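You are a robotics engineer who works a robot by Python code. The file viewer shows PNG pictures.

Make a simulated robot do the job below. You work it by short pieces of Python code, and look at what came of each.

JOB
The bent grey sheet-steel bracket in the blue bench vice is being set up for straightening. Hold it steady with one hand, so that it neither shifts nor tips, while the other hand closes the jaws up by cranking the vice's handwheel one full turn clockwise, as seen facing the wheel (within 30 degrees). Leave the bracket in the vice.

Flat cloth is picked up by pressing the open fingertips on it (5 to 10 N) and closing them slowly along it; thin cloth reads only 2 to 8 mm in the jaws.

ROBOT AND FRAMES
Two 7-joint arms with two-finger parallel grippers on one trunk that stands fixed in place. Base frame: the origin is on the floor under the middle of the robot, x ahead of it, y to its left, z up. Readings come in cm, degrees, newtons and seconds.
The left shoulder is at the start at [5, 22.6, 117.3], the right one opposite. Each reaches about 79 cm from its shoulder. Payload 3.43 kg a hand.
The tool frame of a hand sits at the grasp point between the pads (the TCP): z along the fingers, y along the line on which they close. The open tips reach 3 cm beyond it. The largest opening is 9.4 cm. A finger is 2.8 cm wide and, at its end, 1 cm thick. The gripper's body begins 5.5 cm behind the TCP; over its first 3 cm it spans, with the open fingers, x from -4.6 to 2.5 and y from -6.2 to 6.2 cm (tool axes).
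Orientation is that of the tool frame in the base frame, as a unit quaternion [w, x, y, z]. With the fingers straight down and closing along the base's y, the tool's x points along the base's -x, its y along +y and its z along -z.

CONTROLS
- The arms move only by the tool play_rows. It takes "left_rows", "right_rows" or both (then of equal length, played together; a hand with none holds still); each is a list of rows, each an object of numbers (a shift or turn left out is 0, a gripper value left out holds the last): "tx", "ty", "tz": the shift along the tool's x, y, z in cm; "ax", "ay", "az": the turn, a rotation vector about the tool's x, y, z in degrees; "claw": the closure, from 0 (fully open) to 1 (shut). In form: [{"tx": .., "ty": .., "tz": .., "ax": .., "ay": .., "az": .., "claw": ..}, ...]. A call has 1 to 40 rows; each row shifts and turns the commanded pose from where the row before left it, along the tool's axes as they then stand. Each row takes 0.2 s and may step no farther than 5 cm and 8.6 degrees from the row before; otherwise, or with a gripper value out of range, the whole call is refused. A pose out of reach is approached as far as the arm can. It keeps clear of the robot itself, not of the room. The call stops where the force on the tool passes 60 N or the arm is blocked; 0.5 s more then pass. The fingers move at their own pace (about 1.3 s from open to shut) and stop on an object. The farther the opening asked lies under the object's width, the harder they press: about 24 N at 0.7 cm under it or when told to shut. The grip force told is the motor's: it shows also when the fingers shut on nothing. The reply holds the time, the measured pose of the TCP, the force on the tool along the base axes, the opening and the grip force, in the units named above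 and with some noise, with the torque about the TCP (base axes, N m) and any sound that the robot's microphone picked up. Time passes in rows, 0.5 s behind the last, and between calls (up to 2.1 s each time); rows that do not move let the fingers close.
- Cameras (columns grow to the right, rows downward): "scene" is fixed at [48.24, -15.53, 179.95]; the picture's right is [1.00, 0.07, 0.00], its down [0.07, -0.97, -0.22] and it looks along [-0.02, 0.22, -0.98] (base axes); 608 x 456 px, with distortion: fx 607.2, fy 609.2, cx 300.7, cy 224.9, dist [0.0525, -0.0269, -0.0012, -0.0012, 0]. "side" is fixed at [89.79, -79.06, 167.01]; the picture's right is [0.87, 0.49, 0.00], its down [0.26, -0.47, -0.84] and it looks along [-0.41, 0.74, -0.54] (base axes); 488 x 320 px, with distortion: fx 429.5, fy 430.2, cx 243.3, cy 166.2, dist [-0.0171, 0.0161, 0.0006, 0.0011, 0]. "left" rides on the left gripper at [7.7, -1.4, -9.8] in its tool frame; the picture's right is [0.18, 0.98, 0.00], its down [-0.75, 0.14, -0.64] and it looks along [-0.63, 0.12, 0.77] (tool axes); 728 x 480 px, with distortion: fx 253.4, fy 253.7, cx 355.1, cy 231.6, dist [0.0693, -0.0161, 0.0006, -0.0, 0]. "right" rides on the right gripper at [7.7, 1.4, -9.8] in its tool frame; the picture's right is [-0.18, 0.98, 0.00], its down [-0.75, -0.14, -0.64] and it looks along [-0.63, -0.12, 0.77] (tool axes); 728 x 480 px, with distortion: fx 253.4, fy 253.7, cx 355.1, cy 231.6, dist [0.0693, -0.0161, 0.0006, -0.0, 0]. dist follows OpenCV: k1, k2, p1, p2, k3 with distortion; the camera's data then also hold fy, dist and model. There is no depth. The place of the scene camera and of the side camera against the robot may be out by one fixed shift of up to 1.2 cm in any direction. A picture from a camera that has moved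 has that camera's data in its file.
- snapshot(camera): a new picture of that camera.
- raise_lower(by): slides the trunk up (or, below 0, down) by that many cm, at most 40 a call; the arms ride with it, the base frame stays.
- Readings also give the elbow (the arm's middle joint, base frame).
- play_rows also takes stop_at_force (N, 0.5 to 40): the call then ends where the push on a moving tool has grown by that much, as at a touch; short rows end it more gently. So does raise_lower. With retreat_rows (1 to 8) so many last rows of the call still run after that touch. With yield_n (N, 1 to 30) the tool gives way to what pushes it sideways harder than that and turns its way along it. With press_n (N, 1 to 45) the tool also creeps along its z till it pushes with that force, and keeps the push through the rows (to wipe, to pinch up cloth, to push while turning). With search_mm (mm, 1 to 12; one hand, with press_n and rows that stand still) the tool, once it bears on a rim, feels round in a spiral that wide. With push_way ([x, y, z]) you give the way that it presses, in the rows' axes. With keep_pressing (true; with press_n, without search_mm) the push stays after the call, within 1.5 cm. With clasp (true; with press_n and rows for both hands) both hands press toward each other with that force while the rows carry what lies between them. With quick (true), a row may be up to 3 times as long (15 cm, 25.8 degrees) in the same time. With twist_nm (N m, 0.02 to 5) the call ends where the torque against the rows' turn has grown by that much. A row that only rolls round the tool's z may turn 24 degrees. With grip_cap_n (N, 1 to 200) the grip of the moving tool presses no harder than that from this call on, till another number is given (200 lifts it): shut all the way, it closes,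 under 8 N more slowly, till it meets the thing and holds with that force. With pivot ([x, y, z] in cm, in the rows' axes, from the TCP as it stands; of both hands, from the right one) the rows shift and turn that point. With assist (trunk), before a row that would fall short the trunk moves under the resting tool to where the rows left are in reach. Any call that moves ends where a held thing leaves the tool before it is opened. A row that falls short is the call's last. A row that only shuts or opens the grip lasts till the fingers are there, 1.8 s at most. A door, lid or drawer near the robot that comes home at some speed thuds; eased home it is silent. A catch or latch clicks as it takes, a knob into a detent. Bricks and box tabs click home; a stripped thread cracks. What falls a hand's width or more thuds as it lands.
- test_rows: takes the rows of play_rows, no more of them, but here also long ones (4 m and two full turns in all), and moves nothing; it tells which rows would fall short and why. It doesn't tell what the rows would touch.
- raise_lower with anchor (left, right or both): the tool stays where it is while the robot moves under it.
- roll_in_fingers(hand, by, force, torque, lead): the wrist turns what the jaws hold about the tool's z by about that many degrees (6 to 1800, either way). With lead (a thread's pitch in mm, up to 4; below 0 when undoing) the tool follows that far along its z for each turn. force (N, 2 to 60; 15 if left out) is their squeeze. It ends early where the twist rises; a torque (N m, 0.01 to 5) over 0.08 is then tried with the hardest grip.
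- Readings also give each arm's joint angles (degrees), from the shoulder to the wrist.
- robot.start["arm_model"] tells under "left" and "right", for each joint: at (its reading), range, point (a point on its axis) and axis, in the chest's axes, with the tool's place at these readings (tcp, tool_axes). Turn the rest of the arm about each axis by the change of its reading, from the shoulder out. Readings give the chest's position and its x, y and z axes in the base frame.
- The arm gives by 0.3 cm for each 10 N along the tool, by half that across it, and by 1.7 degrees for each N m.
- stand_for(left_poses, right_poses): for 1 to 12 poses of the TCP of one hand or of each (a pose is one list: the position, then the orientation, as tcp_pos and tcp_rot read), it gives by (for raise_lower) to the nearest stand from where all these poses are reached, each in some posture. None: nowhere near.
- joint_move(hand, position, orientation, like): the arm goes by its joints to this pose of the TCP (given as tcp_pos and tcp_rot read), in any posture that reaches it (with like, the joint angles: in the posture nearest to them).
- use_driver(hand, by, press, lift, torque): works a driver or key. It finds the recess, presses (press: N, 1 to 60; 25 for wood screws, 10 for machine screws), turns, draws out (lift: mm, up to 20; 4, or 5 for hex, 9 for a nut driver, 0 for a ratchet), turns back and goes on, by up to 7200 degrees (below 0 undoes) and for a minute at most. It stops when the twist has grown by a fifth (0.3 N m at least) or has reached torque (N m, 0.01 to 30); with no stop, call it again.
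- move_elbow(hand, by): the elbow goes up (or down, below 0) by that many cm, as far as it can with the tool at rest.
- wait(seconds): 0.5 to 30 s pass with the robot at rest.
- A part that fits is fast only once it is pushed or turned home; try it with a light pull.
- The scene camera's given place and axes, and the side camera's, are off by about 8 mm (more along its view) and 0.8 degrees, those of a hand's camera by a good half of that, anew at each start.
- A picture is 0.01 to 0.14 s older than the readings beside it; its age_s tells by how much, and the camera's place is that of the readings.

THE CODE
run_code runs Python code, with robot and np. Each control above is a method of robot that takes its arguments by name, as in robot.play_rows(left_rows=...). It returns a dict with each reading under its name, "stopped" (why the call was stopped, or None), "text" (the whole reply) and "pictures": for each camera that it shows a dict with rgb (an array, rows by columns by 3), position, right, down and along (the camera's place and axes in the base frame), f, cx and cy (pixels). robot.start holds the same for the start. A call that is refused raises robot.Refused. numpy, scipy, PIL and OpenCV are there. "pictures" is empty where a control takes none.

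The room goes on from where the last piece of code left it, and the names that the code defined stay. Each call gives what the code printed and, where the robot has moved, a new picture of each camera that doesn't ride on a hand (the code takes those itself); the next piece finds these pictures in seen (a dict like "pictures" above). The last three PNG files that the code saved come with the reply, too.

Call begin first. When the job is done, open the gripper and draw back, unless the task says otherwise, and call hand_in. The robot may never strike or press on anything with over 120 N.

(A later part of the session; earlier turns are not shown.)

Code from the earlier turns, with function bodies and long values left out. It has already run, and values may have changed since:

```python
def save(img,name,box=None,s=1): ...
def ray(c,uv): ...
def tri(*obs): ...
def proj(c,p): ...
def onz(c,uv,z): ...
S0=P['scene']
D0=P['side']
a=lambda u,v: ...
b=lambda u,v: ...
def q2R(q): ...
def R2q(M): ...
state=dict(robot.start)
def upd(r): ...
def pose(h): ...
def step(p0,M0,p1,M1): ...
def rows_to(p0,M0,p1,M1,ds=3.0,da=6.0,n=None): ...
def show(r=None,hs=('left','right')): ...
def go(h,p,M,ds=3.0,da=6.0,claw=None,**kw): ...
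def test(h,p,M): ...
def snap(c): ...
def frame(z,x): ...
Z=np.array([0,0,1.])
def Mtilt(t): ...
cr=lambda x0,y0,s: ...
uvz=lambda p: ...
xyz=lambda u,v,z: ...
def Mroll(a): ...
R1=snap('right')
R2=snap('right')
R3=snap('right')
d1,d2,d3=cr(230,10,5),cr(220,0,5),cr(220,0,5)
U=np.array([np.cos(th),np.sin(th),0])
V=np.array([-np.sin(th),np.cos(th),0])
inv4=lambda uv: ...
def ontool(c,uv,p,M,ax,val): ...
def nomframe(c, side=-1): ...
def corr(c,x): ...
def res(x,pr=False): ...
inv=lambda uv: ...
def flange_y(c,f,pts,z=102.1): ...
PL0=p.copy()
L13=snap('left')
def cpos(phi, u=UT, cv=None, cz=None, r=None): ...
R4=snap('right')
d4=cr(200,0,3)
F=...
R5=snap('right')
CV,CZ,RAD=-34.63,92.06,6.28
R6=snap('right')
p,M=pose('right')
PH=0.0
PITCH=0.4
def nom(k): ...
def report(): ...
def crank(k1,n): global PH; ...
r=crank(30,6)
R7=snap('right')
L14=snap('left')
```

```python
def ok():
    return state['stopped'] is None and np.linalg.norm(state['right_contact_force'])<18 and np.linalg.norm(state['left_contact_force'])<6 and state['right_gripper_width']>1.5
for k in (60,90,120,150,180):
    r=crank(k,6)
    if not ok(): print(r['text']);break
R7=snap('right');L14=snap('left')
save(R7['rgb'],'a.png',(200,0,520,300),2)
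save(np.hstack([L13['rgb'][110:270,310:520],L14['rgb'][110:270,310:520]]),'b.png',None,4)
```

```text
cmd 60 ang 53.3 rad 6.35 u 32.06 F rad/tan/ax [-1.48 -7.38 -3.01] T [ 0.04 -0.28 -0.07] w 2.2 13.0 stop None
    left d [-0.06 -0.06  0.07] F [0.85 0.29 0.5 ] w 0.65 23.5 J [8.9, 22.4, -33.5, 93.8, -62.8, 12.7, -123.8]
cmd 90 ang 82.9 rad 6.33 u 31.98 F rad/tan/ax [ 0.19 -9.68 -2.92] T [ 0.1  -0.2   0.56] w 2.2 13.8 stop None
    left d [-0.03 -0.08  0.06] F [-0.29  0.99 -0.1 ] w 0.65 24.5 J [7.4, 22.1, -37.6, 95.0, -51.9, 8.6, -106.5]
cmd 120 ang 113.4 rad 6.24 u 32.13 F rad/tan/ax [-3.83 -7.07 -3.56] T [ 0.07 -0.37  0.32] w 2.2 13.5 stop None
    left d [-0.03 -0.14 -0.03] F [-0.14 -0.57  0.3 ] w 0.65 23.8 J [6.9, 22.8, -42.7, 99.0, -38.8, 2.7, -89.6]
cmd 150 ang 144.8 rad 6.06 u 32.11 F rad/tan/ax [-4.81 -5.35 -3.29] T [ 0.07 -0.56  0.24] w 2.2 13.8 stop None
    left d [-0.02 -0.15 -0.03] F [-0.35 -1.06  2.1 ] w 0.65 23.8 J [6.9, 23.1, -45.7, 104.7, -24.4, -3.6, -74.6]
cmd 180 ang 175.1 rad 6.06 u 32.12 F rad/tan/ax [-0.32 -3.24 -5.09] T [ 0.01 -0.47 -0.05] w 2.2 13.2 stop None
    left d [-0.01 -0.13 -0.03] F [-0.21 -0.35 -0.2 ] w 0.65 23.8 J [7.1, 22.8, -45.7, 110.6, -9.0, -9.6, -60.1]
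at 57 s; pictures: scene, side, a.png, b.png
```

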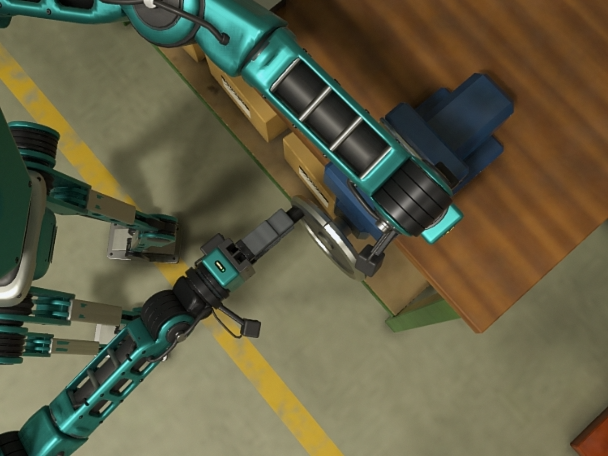

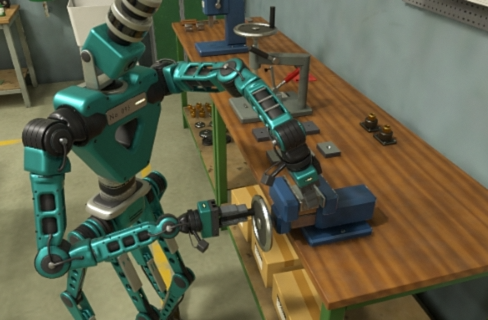

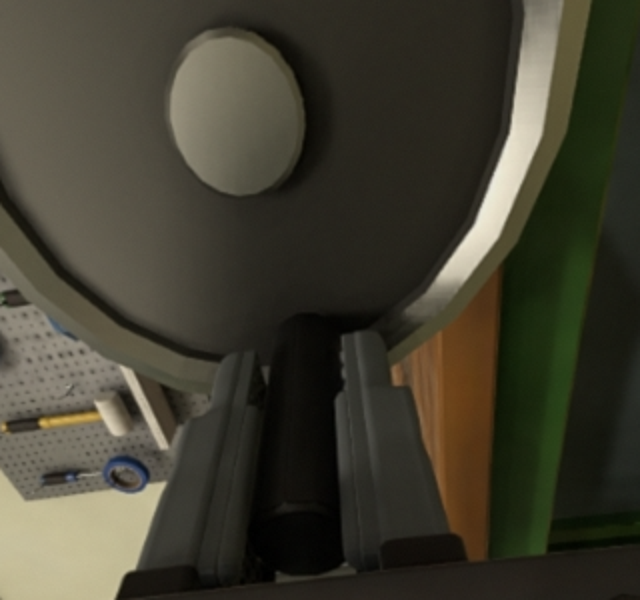

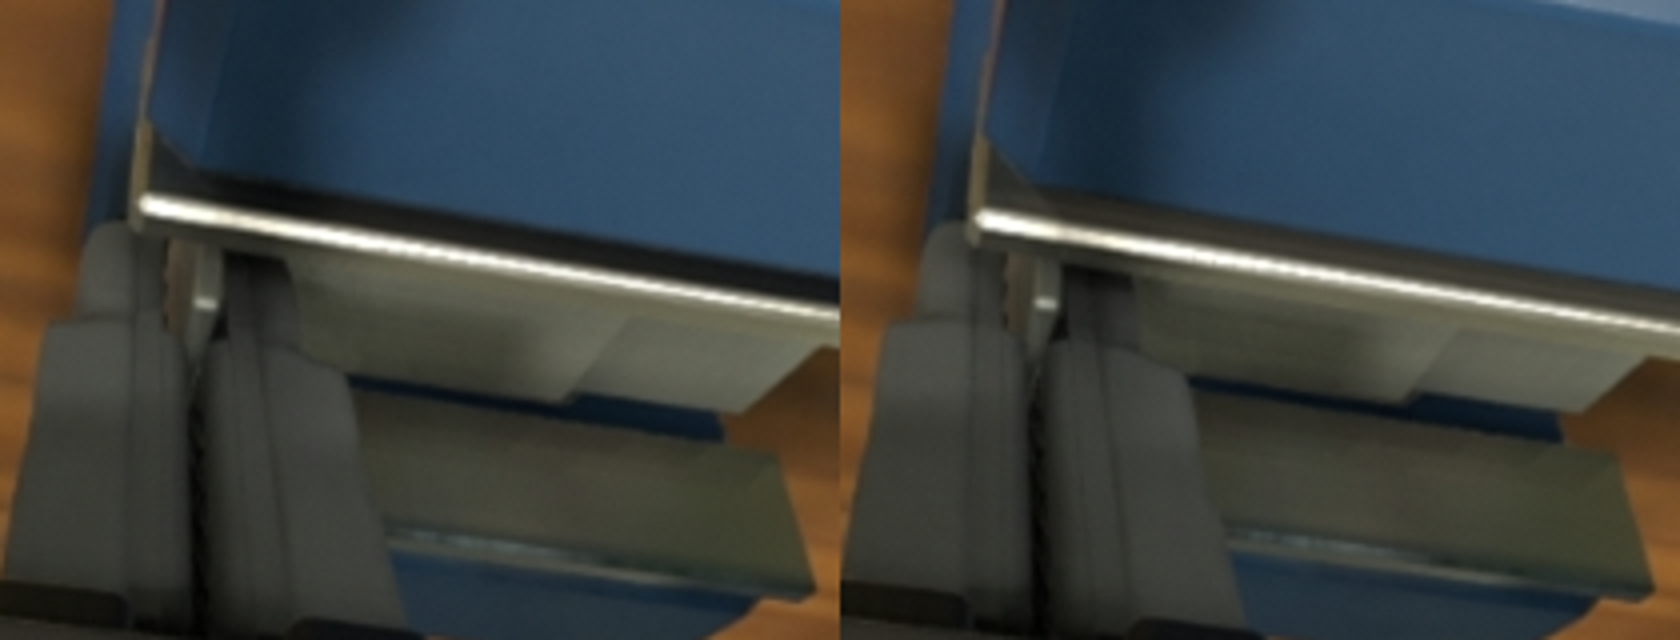

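```python
PITCH=0.2
for k in (210,240,270,300,330,363):
    r=crank(k,6)
    if not ok(): print(r['text']);break
R7=snap('right');L14=snap('left')
save(R7['rgb'],'a.png',(200,0,520,300),2)
save(np.hstack([L13['rgb'][110:270,310:520],L14['rgb'][110:270,310:520]]),'b.png',None,4)
```

```text
cmd 210 ang 206.5 rad 5.95 u 32.19 F rad/tan/ax [-2.46 -9.28 -5.81] T [-0.01 -0.42 -0.02] w 2.2 13.4 stop None
    left d [-0.03 -0.1  -0.03] F [-0.07  0.49  0.4 ] w 0.65 23.8 J [7.4, 21.8, -42.3, 115.4, 6.8, -15.7, -45.3]
cmd 240 ang 235.8 rad 5.9 u 32.14 F rad/tan/ax [-2.05 -8.55 -3.28] T [ 0.11 -0.17 -0.46] w 2.2 13.7 stop None
    left d [0.08 0.09 0.07] F [ 1.06 -0.63 -0.4 ] w 0.65 23.5 J [8.3, 20.8, -36.7, 117.4, 23.2, -20.6, -30.0]
cmd 270 ang 267.2 rad 6.2 u 32.28 F rad/tan/ax [-2.95 -9.18 -5.99] T [ 0.07 -0.08  0.44] w 2.19 12.8 stop None
    left d [0.12 0.09 0.07] F [ 2.05 -0.77 -0.4 ] w 0.65 23.8 J [8.8, 19.0, -29.6, 115.8, 41.3, -24.0, -16.8]
cmd 300 ang 295.5 rad 6.22 u 32.43 F rad/tan/ax [-1.15 -7.52  0.74] T [ 0.06  0.15 -0.25] w 2.19 13.3 stop None
    left d [0.01 0.07 0.06] F [ 1.63 -1.19 -0.3 ] w 0.65 24.0 J [8.8, 17.0, -23.6, 111.5, 56.7, -26.1, -2.8]
cmd 330 ang 326.1 rad 6.41 u 32.4 F rad/tan/ax [-1.2  -6.58 -1.01] T [ 0.01 -0.43  0.52] w 2.2 13.5 stop None
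    left d [0.05 0.08 0.07] F [ 4.03 -0.19  1.  ] w 0.65 24.1 J [8.2, 14.2, -18.5, 105.5, 69.8, -28.7, 11.2]
cmd 363 ang 358.0 rad 6.5 u 32.47 F rad/tan/ax [ 2.36 -8.52 -0.34] T [0.13 0.69 0.16] w 2.2 12.8 stop None
    left d [0.08 0.07 0.07] F [3.32 0.37 0.8 ] w 0.65 23.9 J [6.5, 9.4, -13.6, 98.7, 79.9, -32.1, 27.2]
at 68 s; pictures: scene, side, a.png, b.png
```

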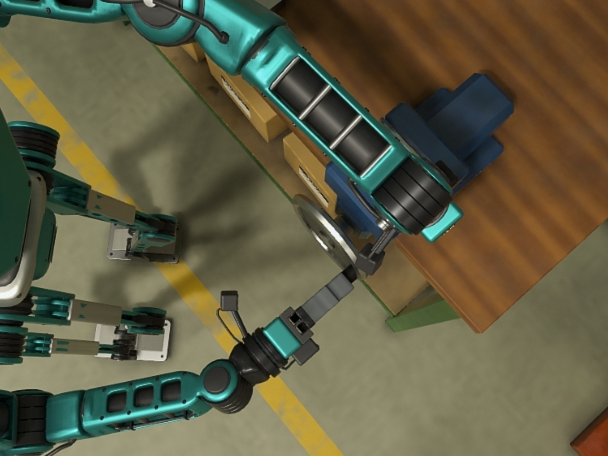

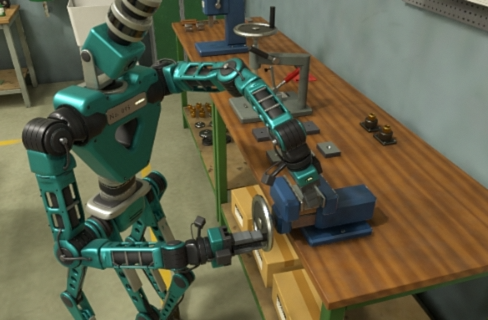

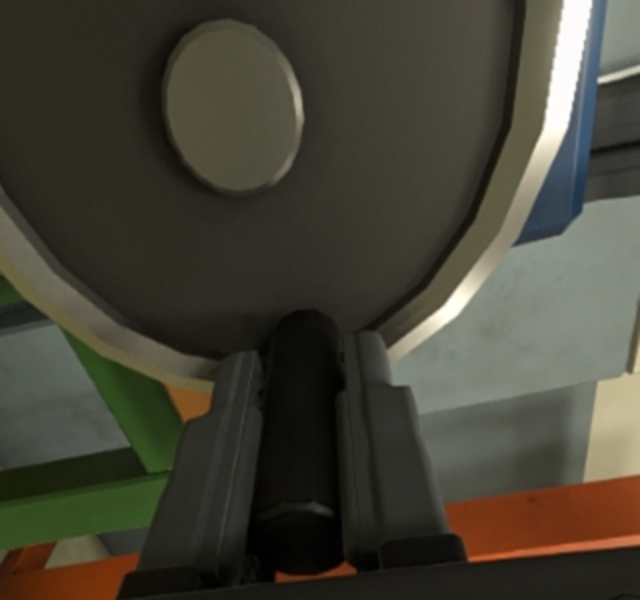

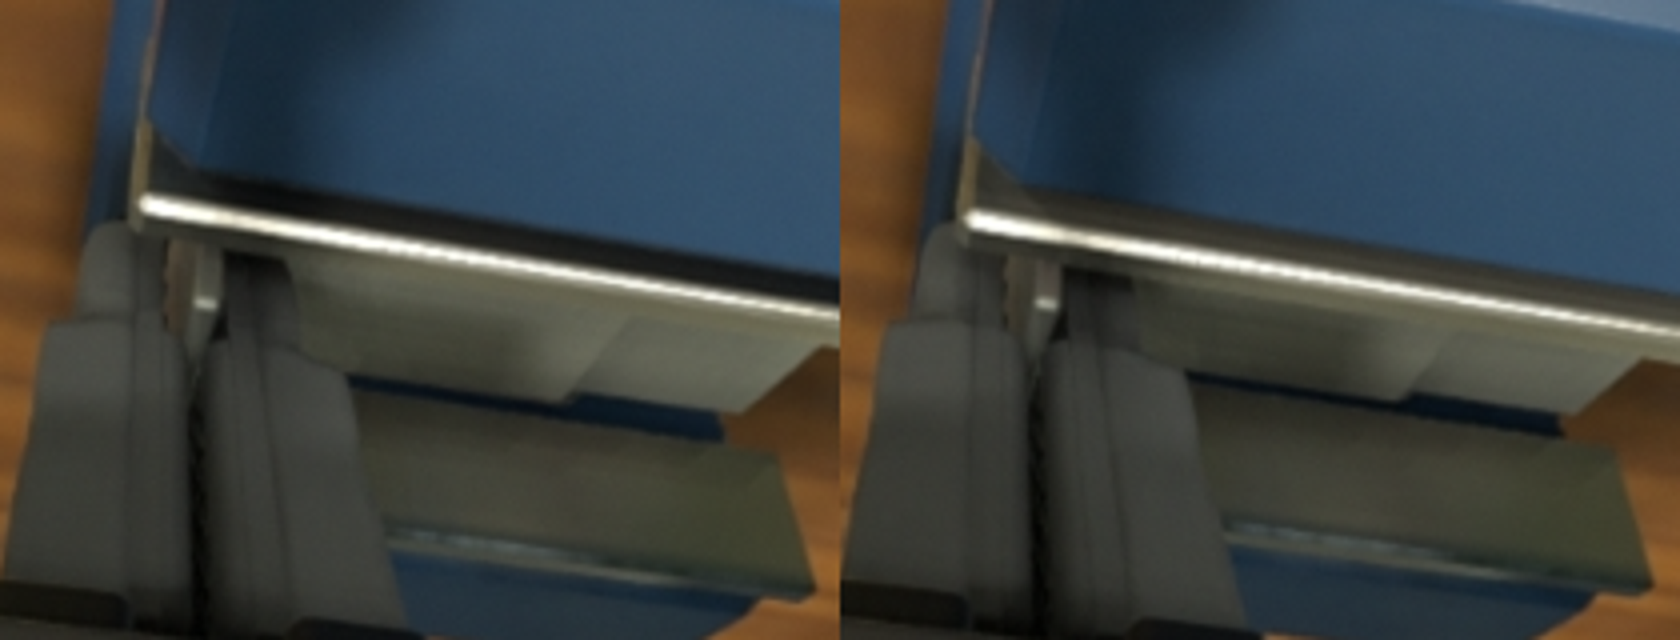

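```python
upd(robot.play_rows(right_rows=[dict(claw=0.4)]));show(hs=('right',))
upd(robot.play_rows(right_rows=[dict(tz=-1.0)]*3+[dict(tz=-2.0)]*3,stop_at_force=8));show()
R8=snap('right');save(R8['rgb'],'a.png',(200,0,520,300),3)
```

```text
t 69.5 stopped None
right [52.02, -6.35, 92.3] [0.255, 0.286, 0.646, 0.66] F [0.5, 0.8, -0.2] T [0.02, -0.01, -0.02] w 5.7 0.0 
   J [6.6, 9.4, -13.6, 98.8, 80.0, -32.3, 27.2] elb [10.31, -27.27, 87.61]
t 73.5 stopped None
left [62.71, 5.39, 103.0] [0.158, -0.375, 0.911, 0.066] F [1.8, 4.1, -0.3] T [0.03, -0.01, -0.04] w 0.65 24.1 
   J [105.9, -5.6, -123.7, 41.1, -72.6, 79.2, -93.0] elb [34.41, 18.03, 124.46]
right [45.5, -12.78, 91.7] [0.254, 0.29, 0.647, 0.658] F [-0.3, -0.9, -0.3] T [0.03, -0.02, 0.0] w 5.7 0.1 
   J [-7.6, 17.0, -5.5, 110.7, 90.1, -35.2, 22.3] elb [3.02, -31.31, 88.08]
at 74 s; pictures: scene, side, a.png
```

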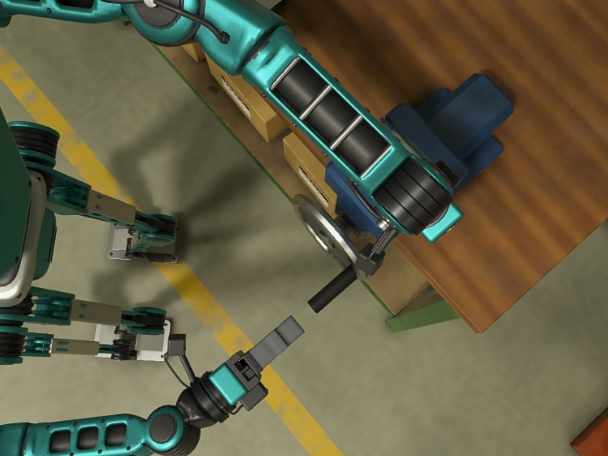

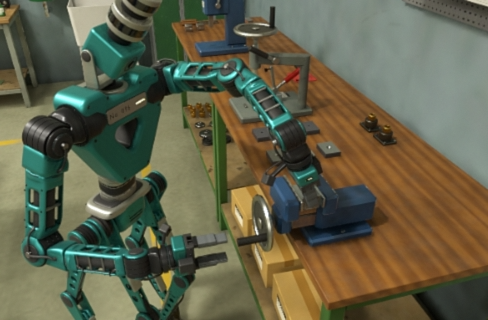

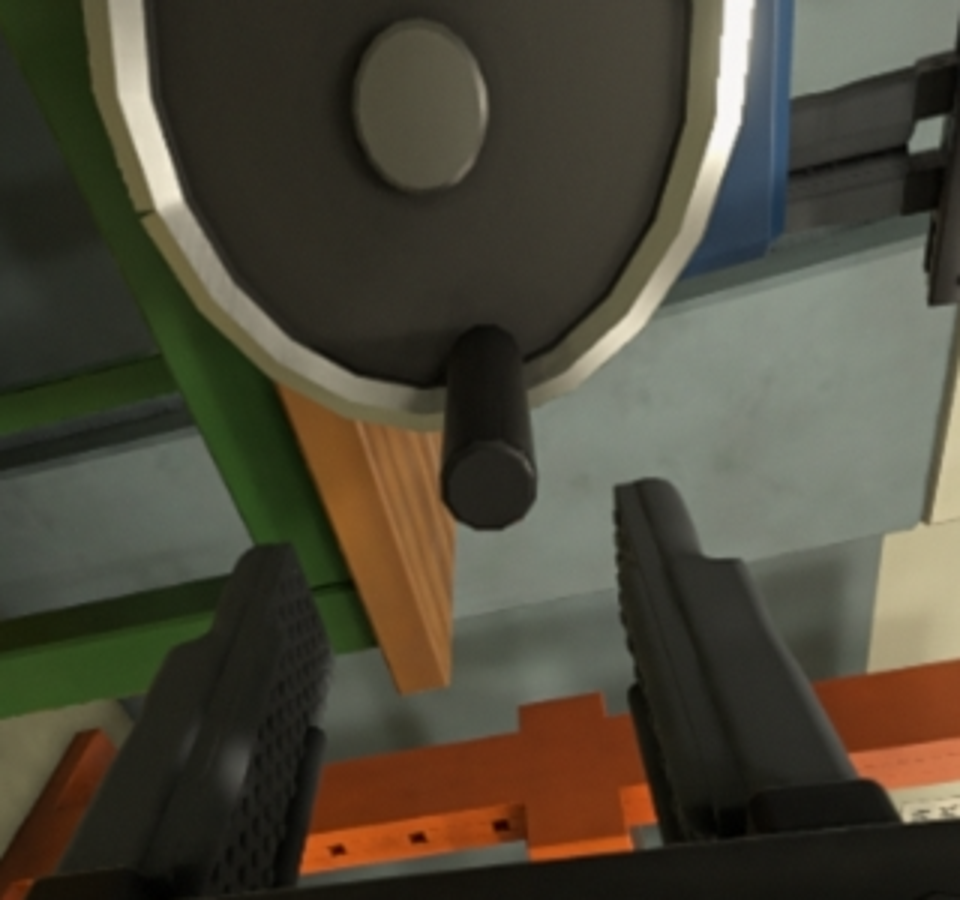

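```python
def onu(c,uv,u):
    o,d=ray(c,uv);return uvz(o+d*(u-o@U)/(d@U))
for c,hub,tip,seam,du in ((R4,(420,126),(464,526),(108,198),0),(R8,(423,106),(490,486),(141,214),0.35)):
    h=onu(c,d4(*hub),37.8+du);t=onu(c,d4(*tip),29.35+du);s_=onu(c,d4(*seam),38.1+du)
    print(h,t,s_,[round(np.degrees(np.arctan2(-(q[1]-CV),q[2]-CZ)),1) for q in(t,s_)])
L15=snap('left')
upd(robot.play_rows(left_rows=[dict(claw=0.78)]));show(hs=('left',))
L16=snap('left')
p,M=pose('left');go('left',p+5*Z,M,ds=0.7,stop_at_force=4)
L17=snap('left')
save(np.hstack([L15['rgb'][110:270,310:520],L16['rgb'][110:270,310:520]]),'b.png',None,4)
save(L17['rgb'],'a.png',(260,40,520,260),4)
```

```text
[ 37.8  -34.54  92.13] [ 29.35 -40.87  92.04] [ 38.1  -34.6   83.82] [np.float64(90.2), np.float64(-179.8)]
[ 38.15 -34.48  92.11] [ 29.7  -40.78  92.29] [ 38.45 -34.95  83.94] [np.float64(87.9), np.float64(177.8)]
t 74.3 stopped None
left [62.45, 5.3, 103.09] [0.158, -0.375, 0.911, 0.066] F [-0.1, -0.5, 0.9] T [-0.01, 0.0, 0.01] w 2.04 0.1 
   J [106.0, -5.6, -123.7, 41.4, -72.6, 79.2, -92.8] elb [34.41, 18.03, 124.46]
t 76.8 stopped None
left [62.51, 5.28, 108.15] [0.158, -0.375, 0.911, 0.066] F [-1.2, 0.0, -0.5] T [0.02, 0.01, -0.01] w 2.04 0.0 
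   J [109.5, -6.6, -121.4, 37.2, -71.3, 84.5, -96.6] elb [33.68, 17.32, 126.34]
at 77 s; pictures: scene, side, b.png, a.png
```

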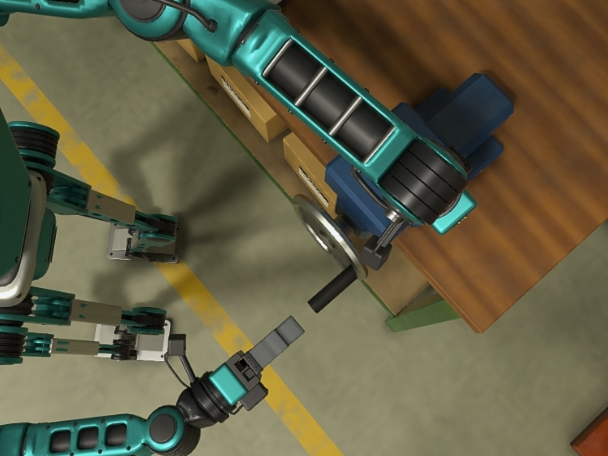

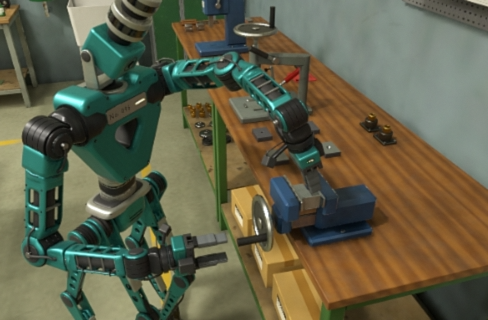

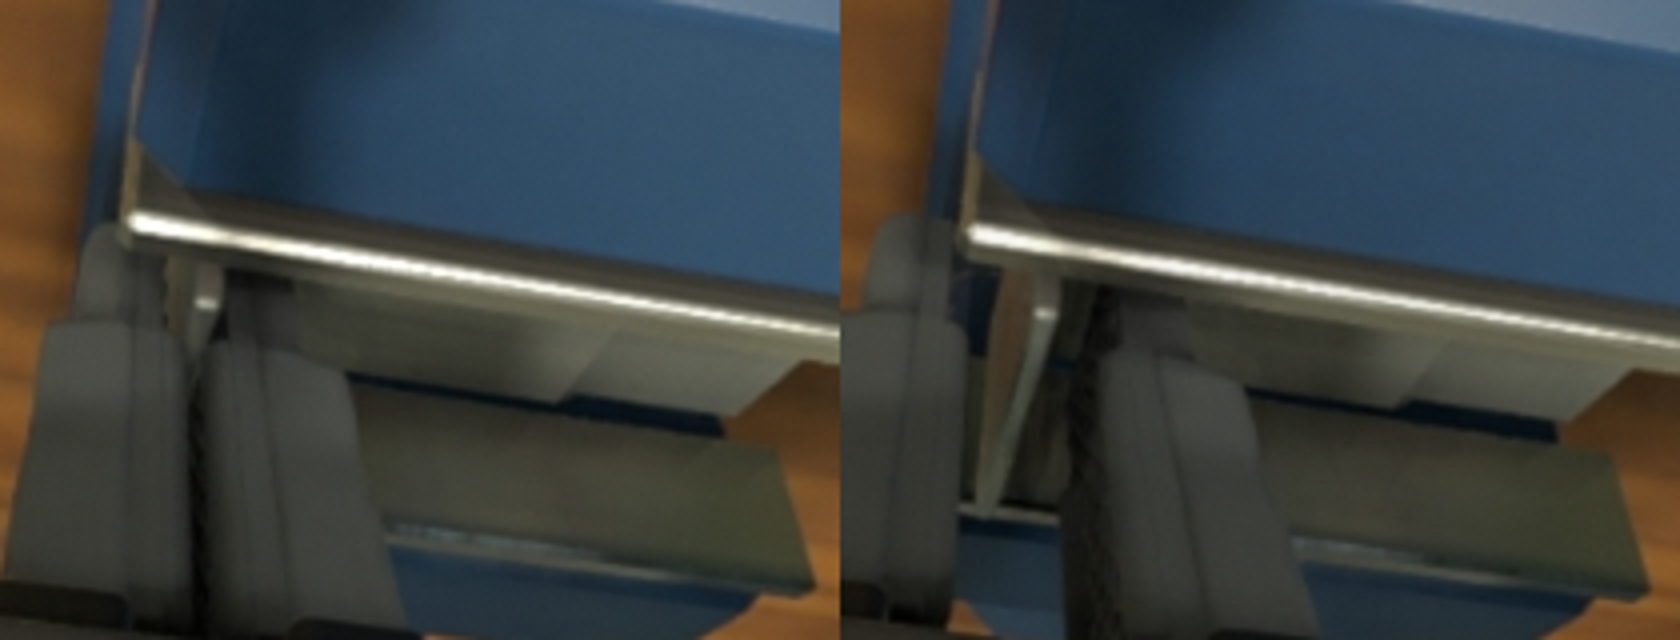

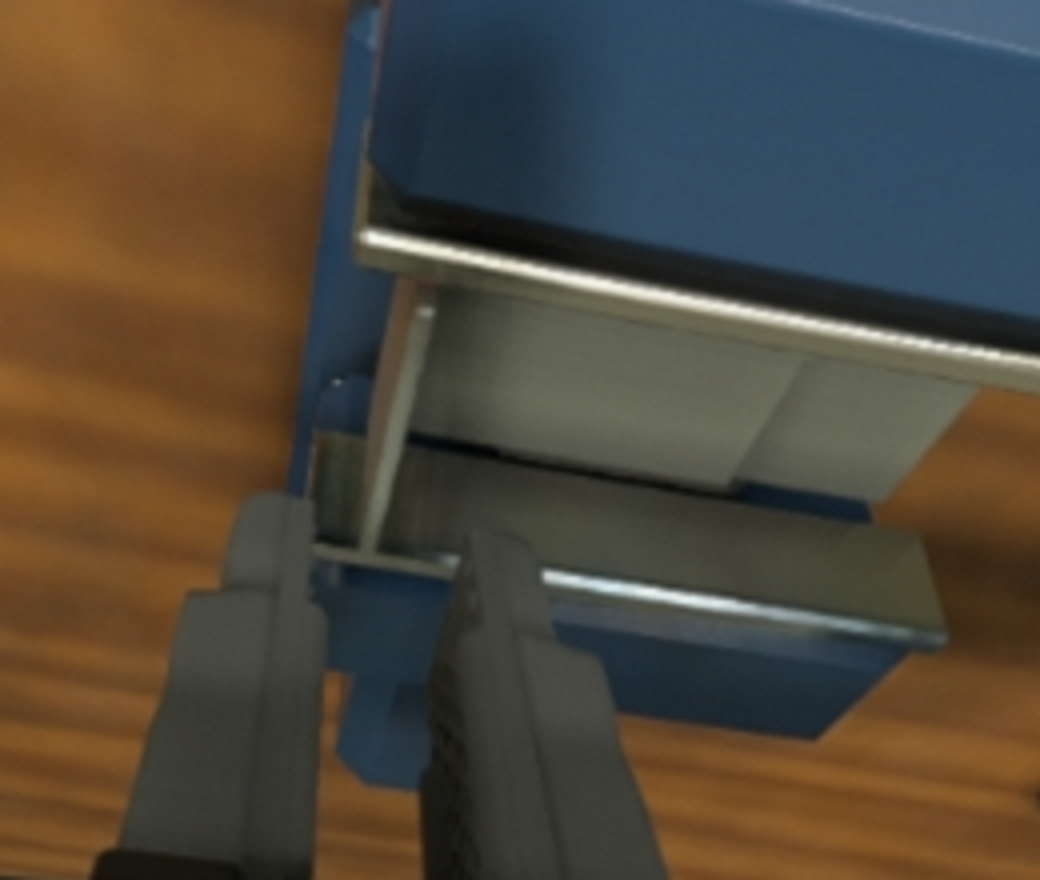

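```python
p,M=pose('left');go('left',p+6*Z-2*U,M,ds=2)
go('left',[44,24,120],M,claw=0.0)
upd(robot.play_rows(right_rows=[dict(tz=-2.0,claw=0.0),dict(tz=-2.0),dict(tz=-1.0)]))
upd(robot.wait(seconds=1));show()
S9=snap('scene');D9=snap('side')
save(np.hstack([S0['rgb'][80:330,285:480],S9['rgb'][80:330,285:480]]),'a.png',None,4)
save(np.hstack([D0['rgb'][160:260,230:350],D9['rgb'][160:260,230:350]]),'b.png',None,6)
```

```text
t 78.1 stopped None
left [61.0, 3.95, 114.16] [0.158, -0.375, 0.911, 0.066] F [-0.2, -0.8, 0.4] T [0.04, 0.01, -0.02] w 2.04 0.0 
   J [114.5, -9.0, -118.7, 33.7, -69.7, 91.2, -98.4] elb [32.58, 15.85, 128.71]
t 80.3 stopped None
left [44.1, 23.99, 119.88] [0.159, -0.377, 0.91, 0.066] F [0.2, 0.4, -0.3] T [0.0, 0.03, 0.01] w 9.4 0.1 
   J [144.6, 41.0, -121.7, 103.0, -70.4, 92.4, -84.9] elb [19.89, 41.3, 136.34]
t 82.2 stopped None
left [44.13, 23.96, 119.86] [0.159, -0.377, 0.91, 0.067] F [-0.4, 0.1, 0.0] T [0.02, 0.03, -0.03] w 9.4 0.0 
   J [144.5, 40.8, -121.7, 102.8, -70.3, 92.5, -84.8] elb [19.91, 41.14, 136.28]
right [41.81, -16.16, 91.72] [0.254, 0.291, 0.646, 0.658] F [-0.4, 0.6, 0.2] T [-0.01, 0.0, -0.01] w 9.38 0.0 
   J [-15.7, 19.4, 1.1, 115.4, 97.6, -38.3, 17.6] elb [-0.79, -32.49, 89.38]
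at 82 s; pictures: scene, side, a.png, b.png
```

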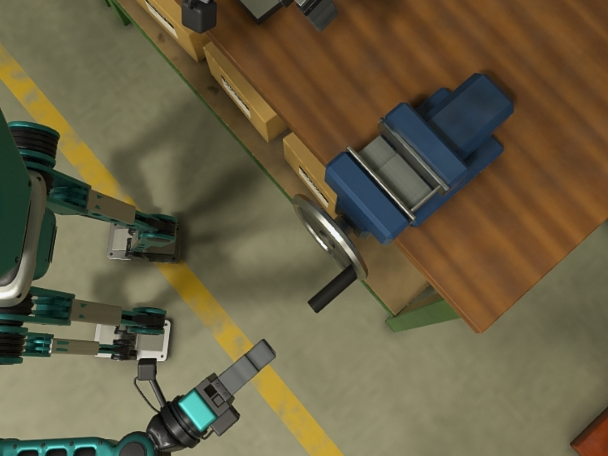

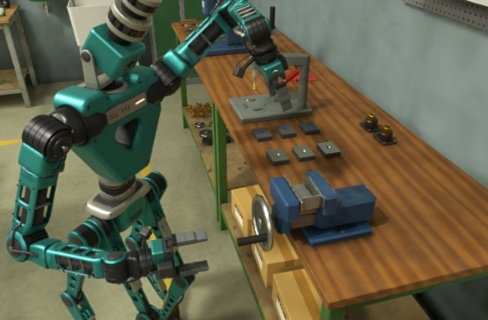

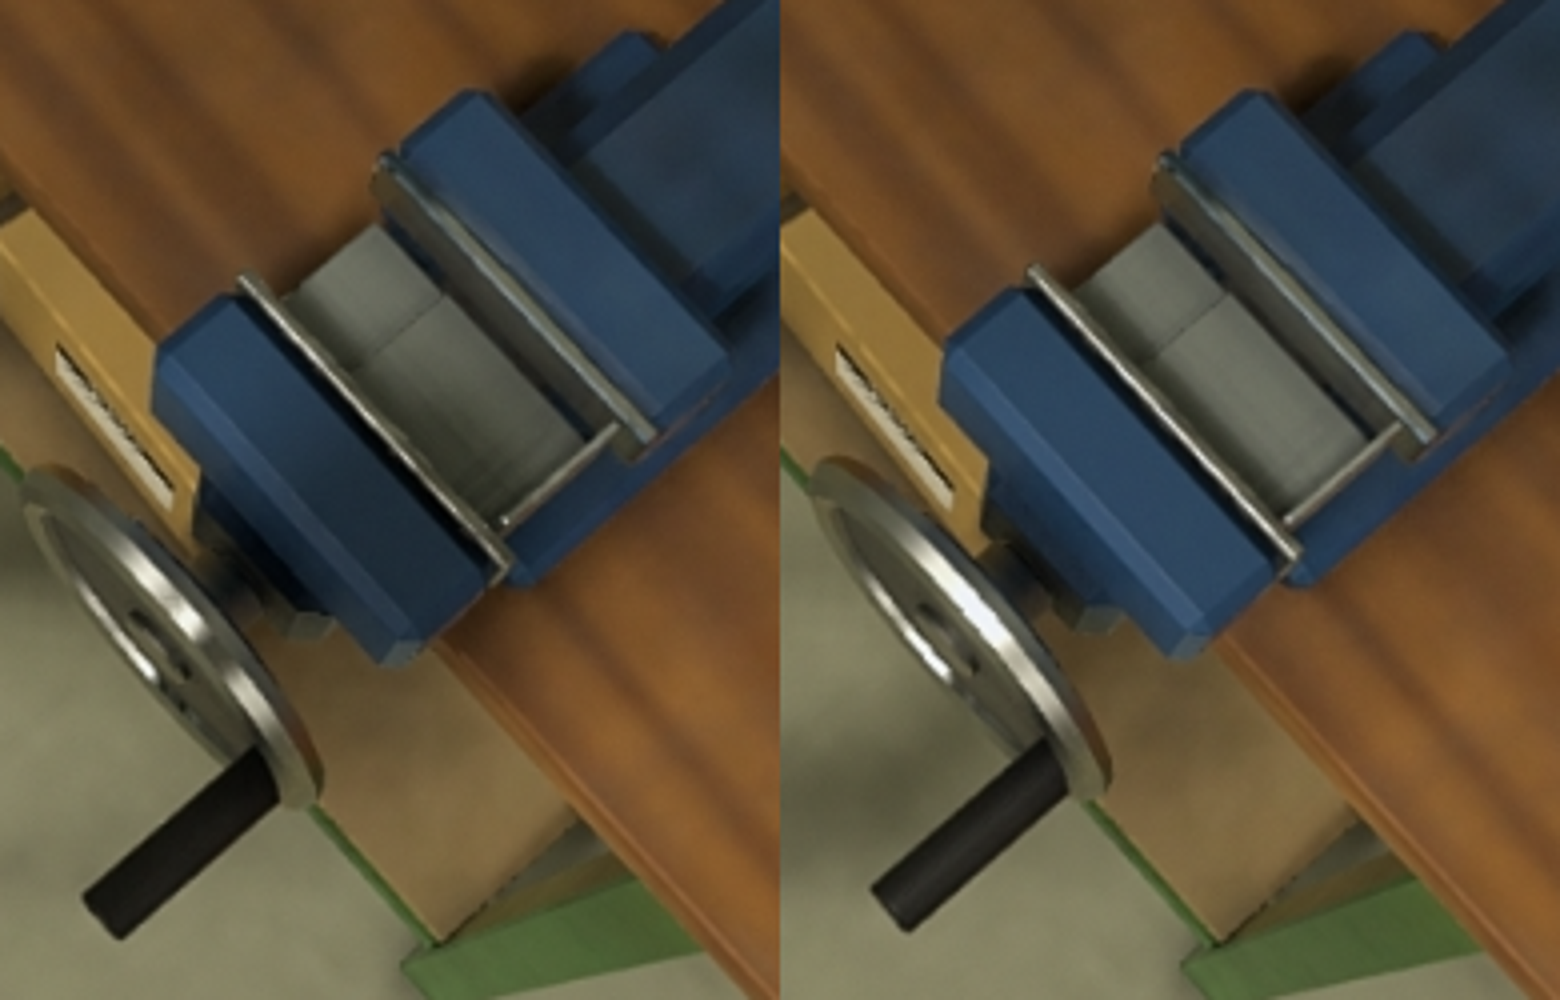

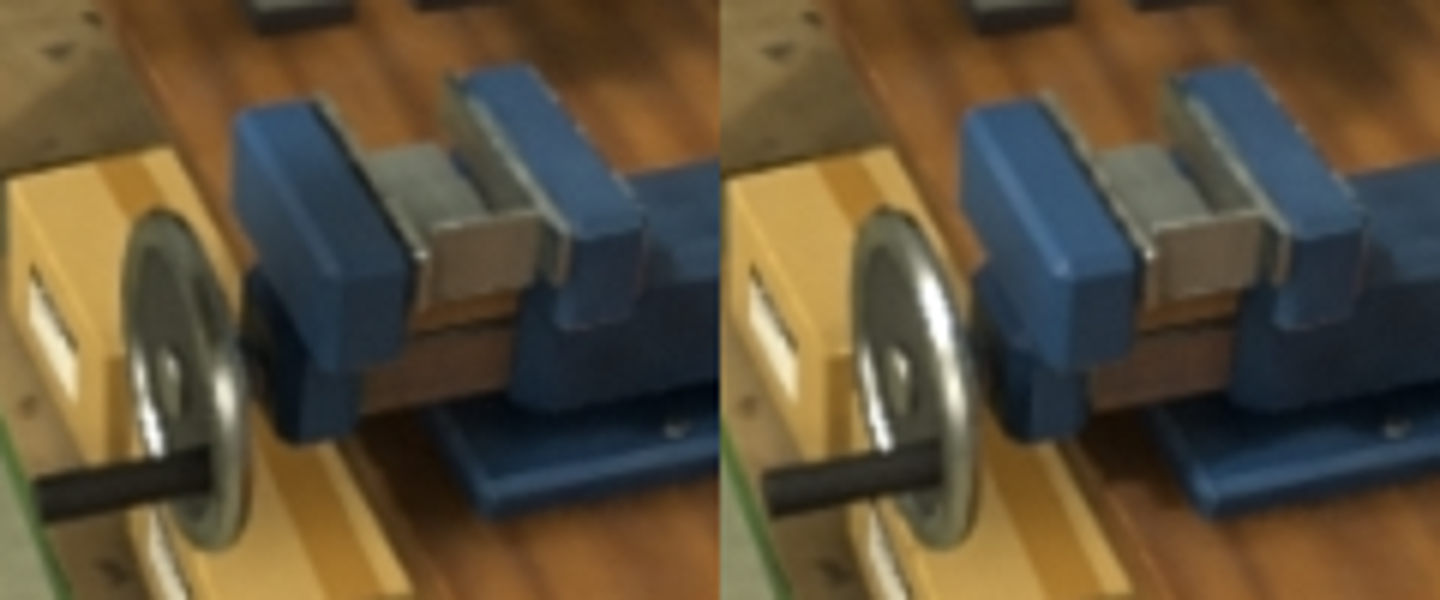

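Request:
hand_in()

```text
Handed in.
```

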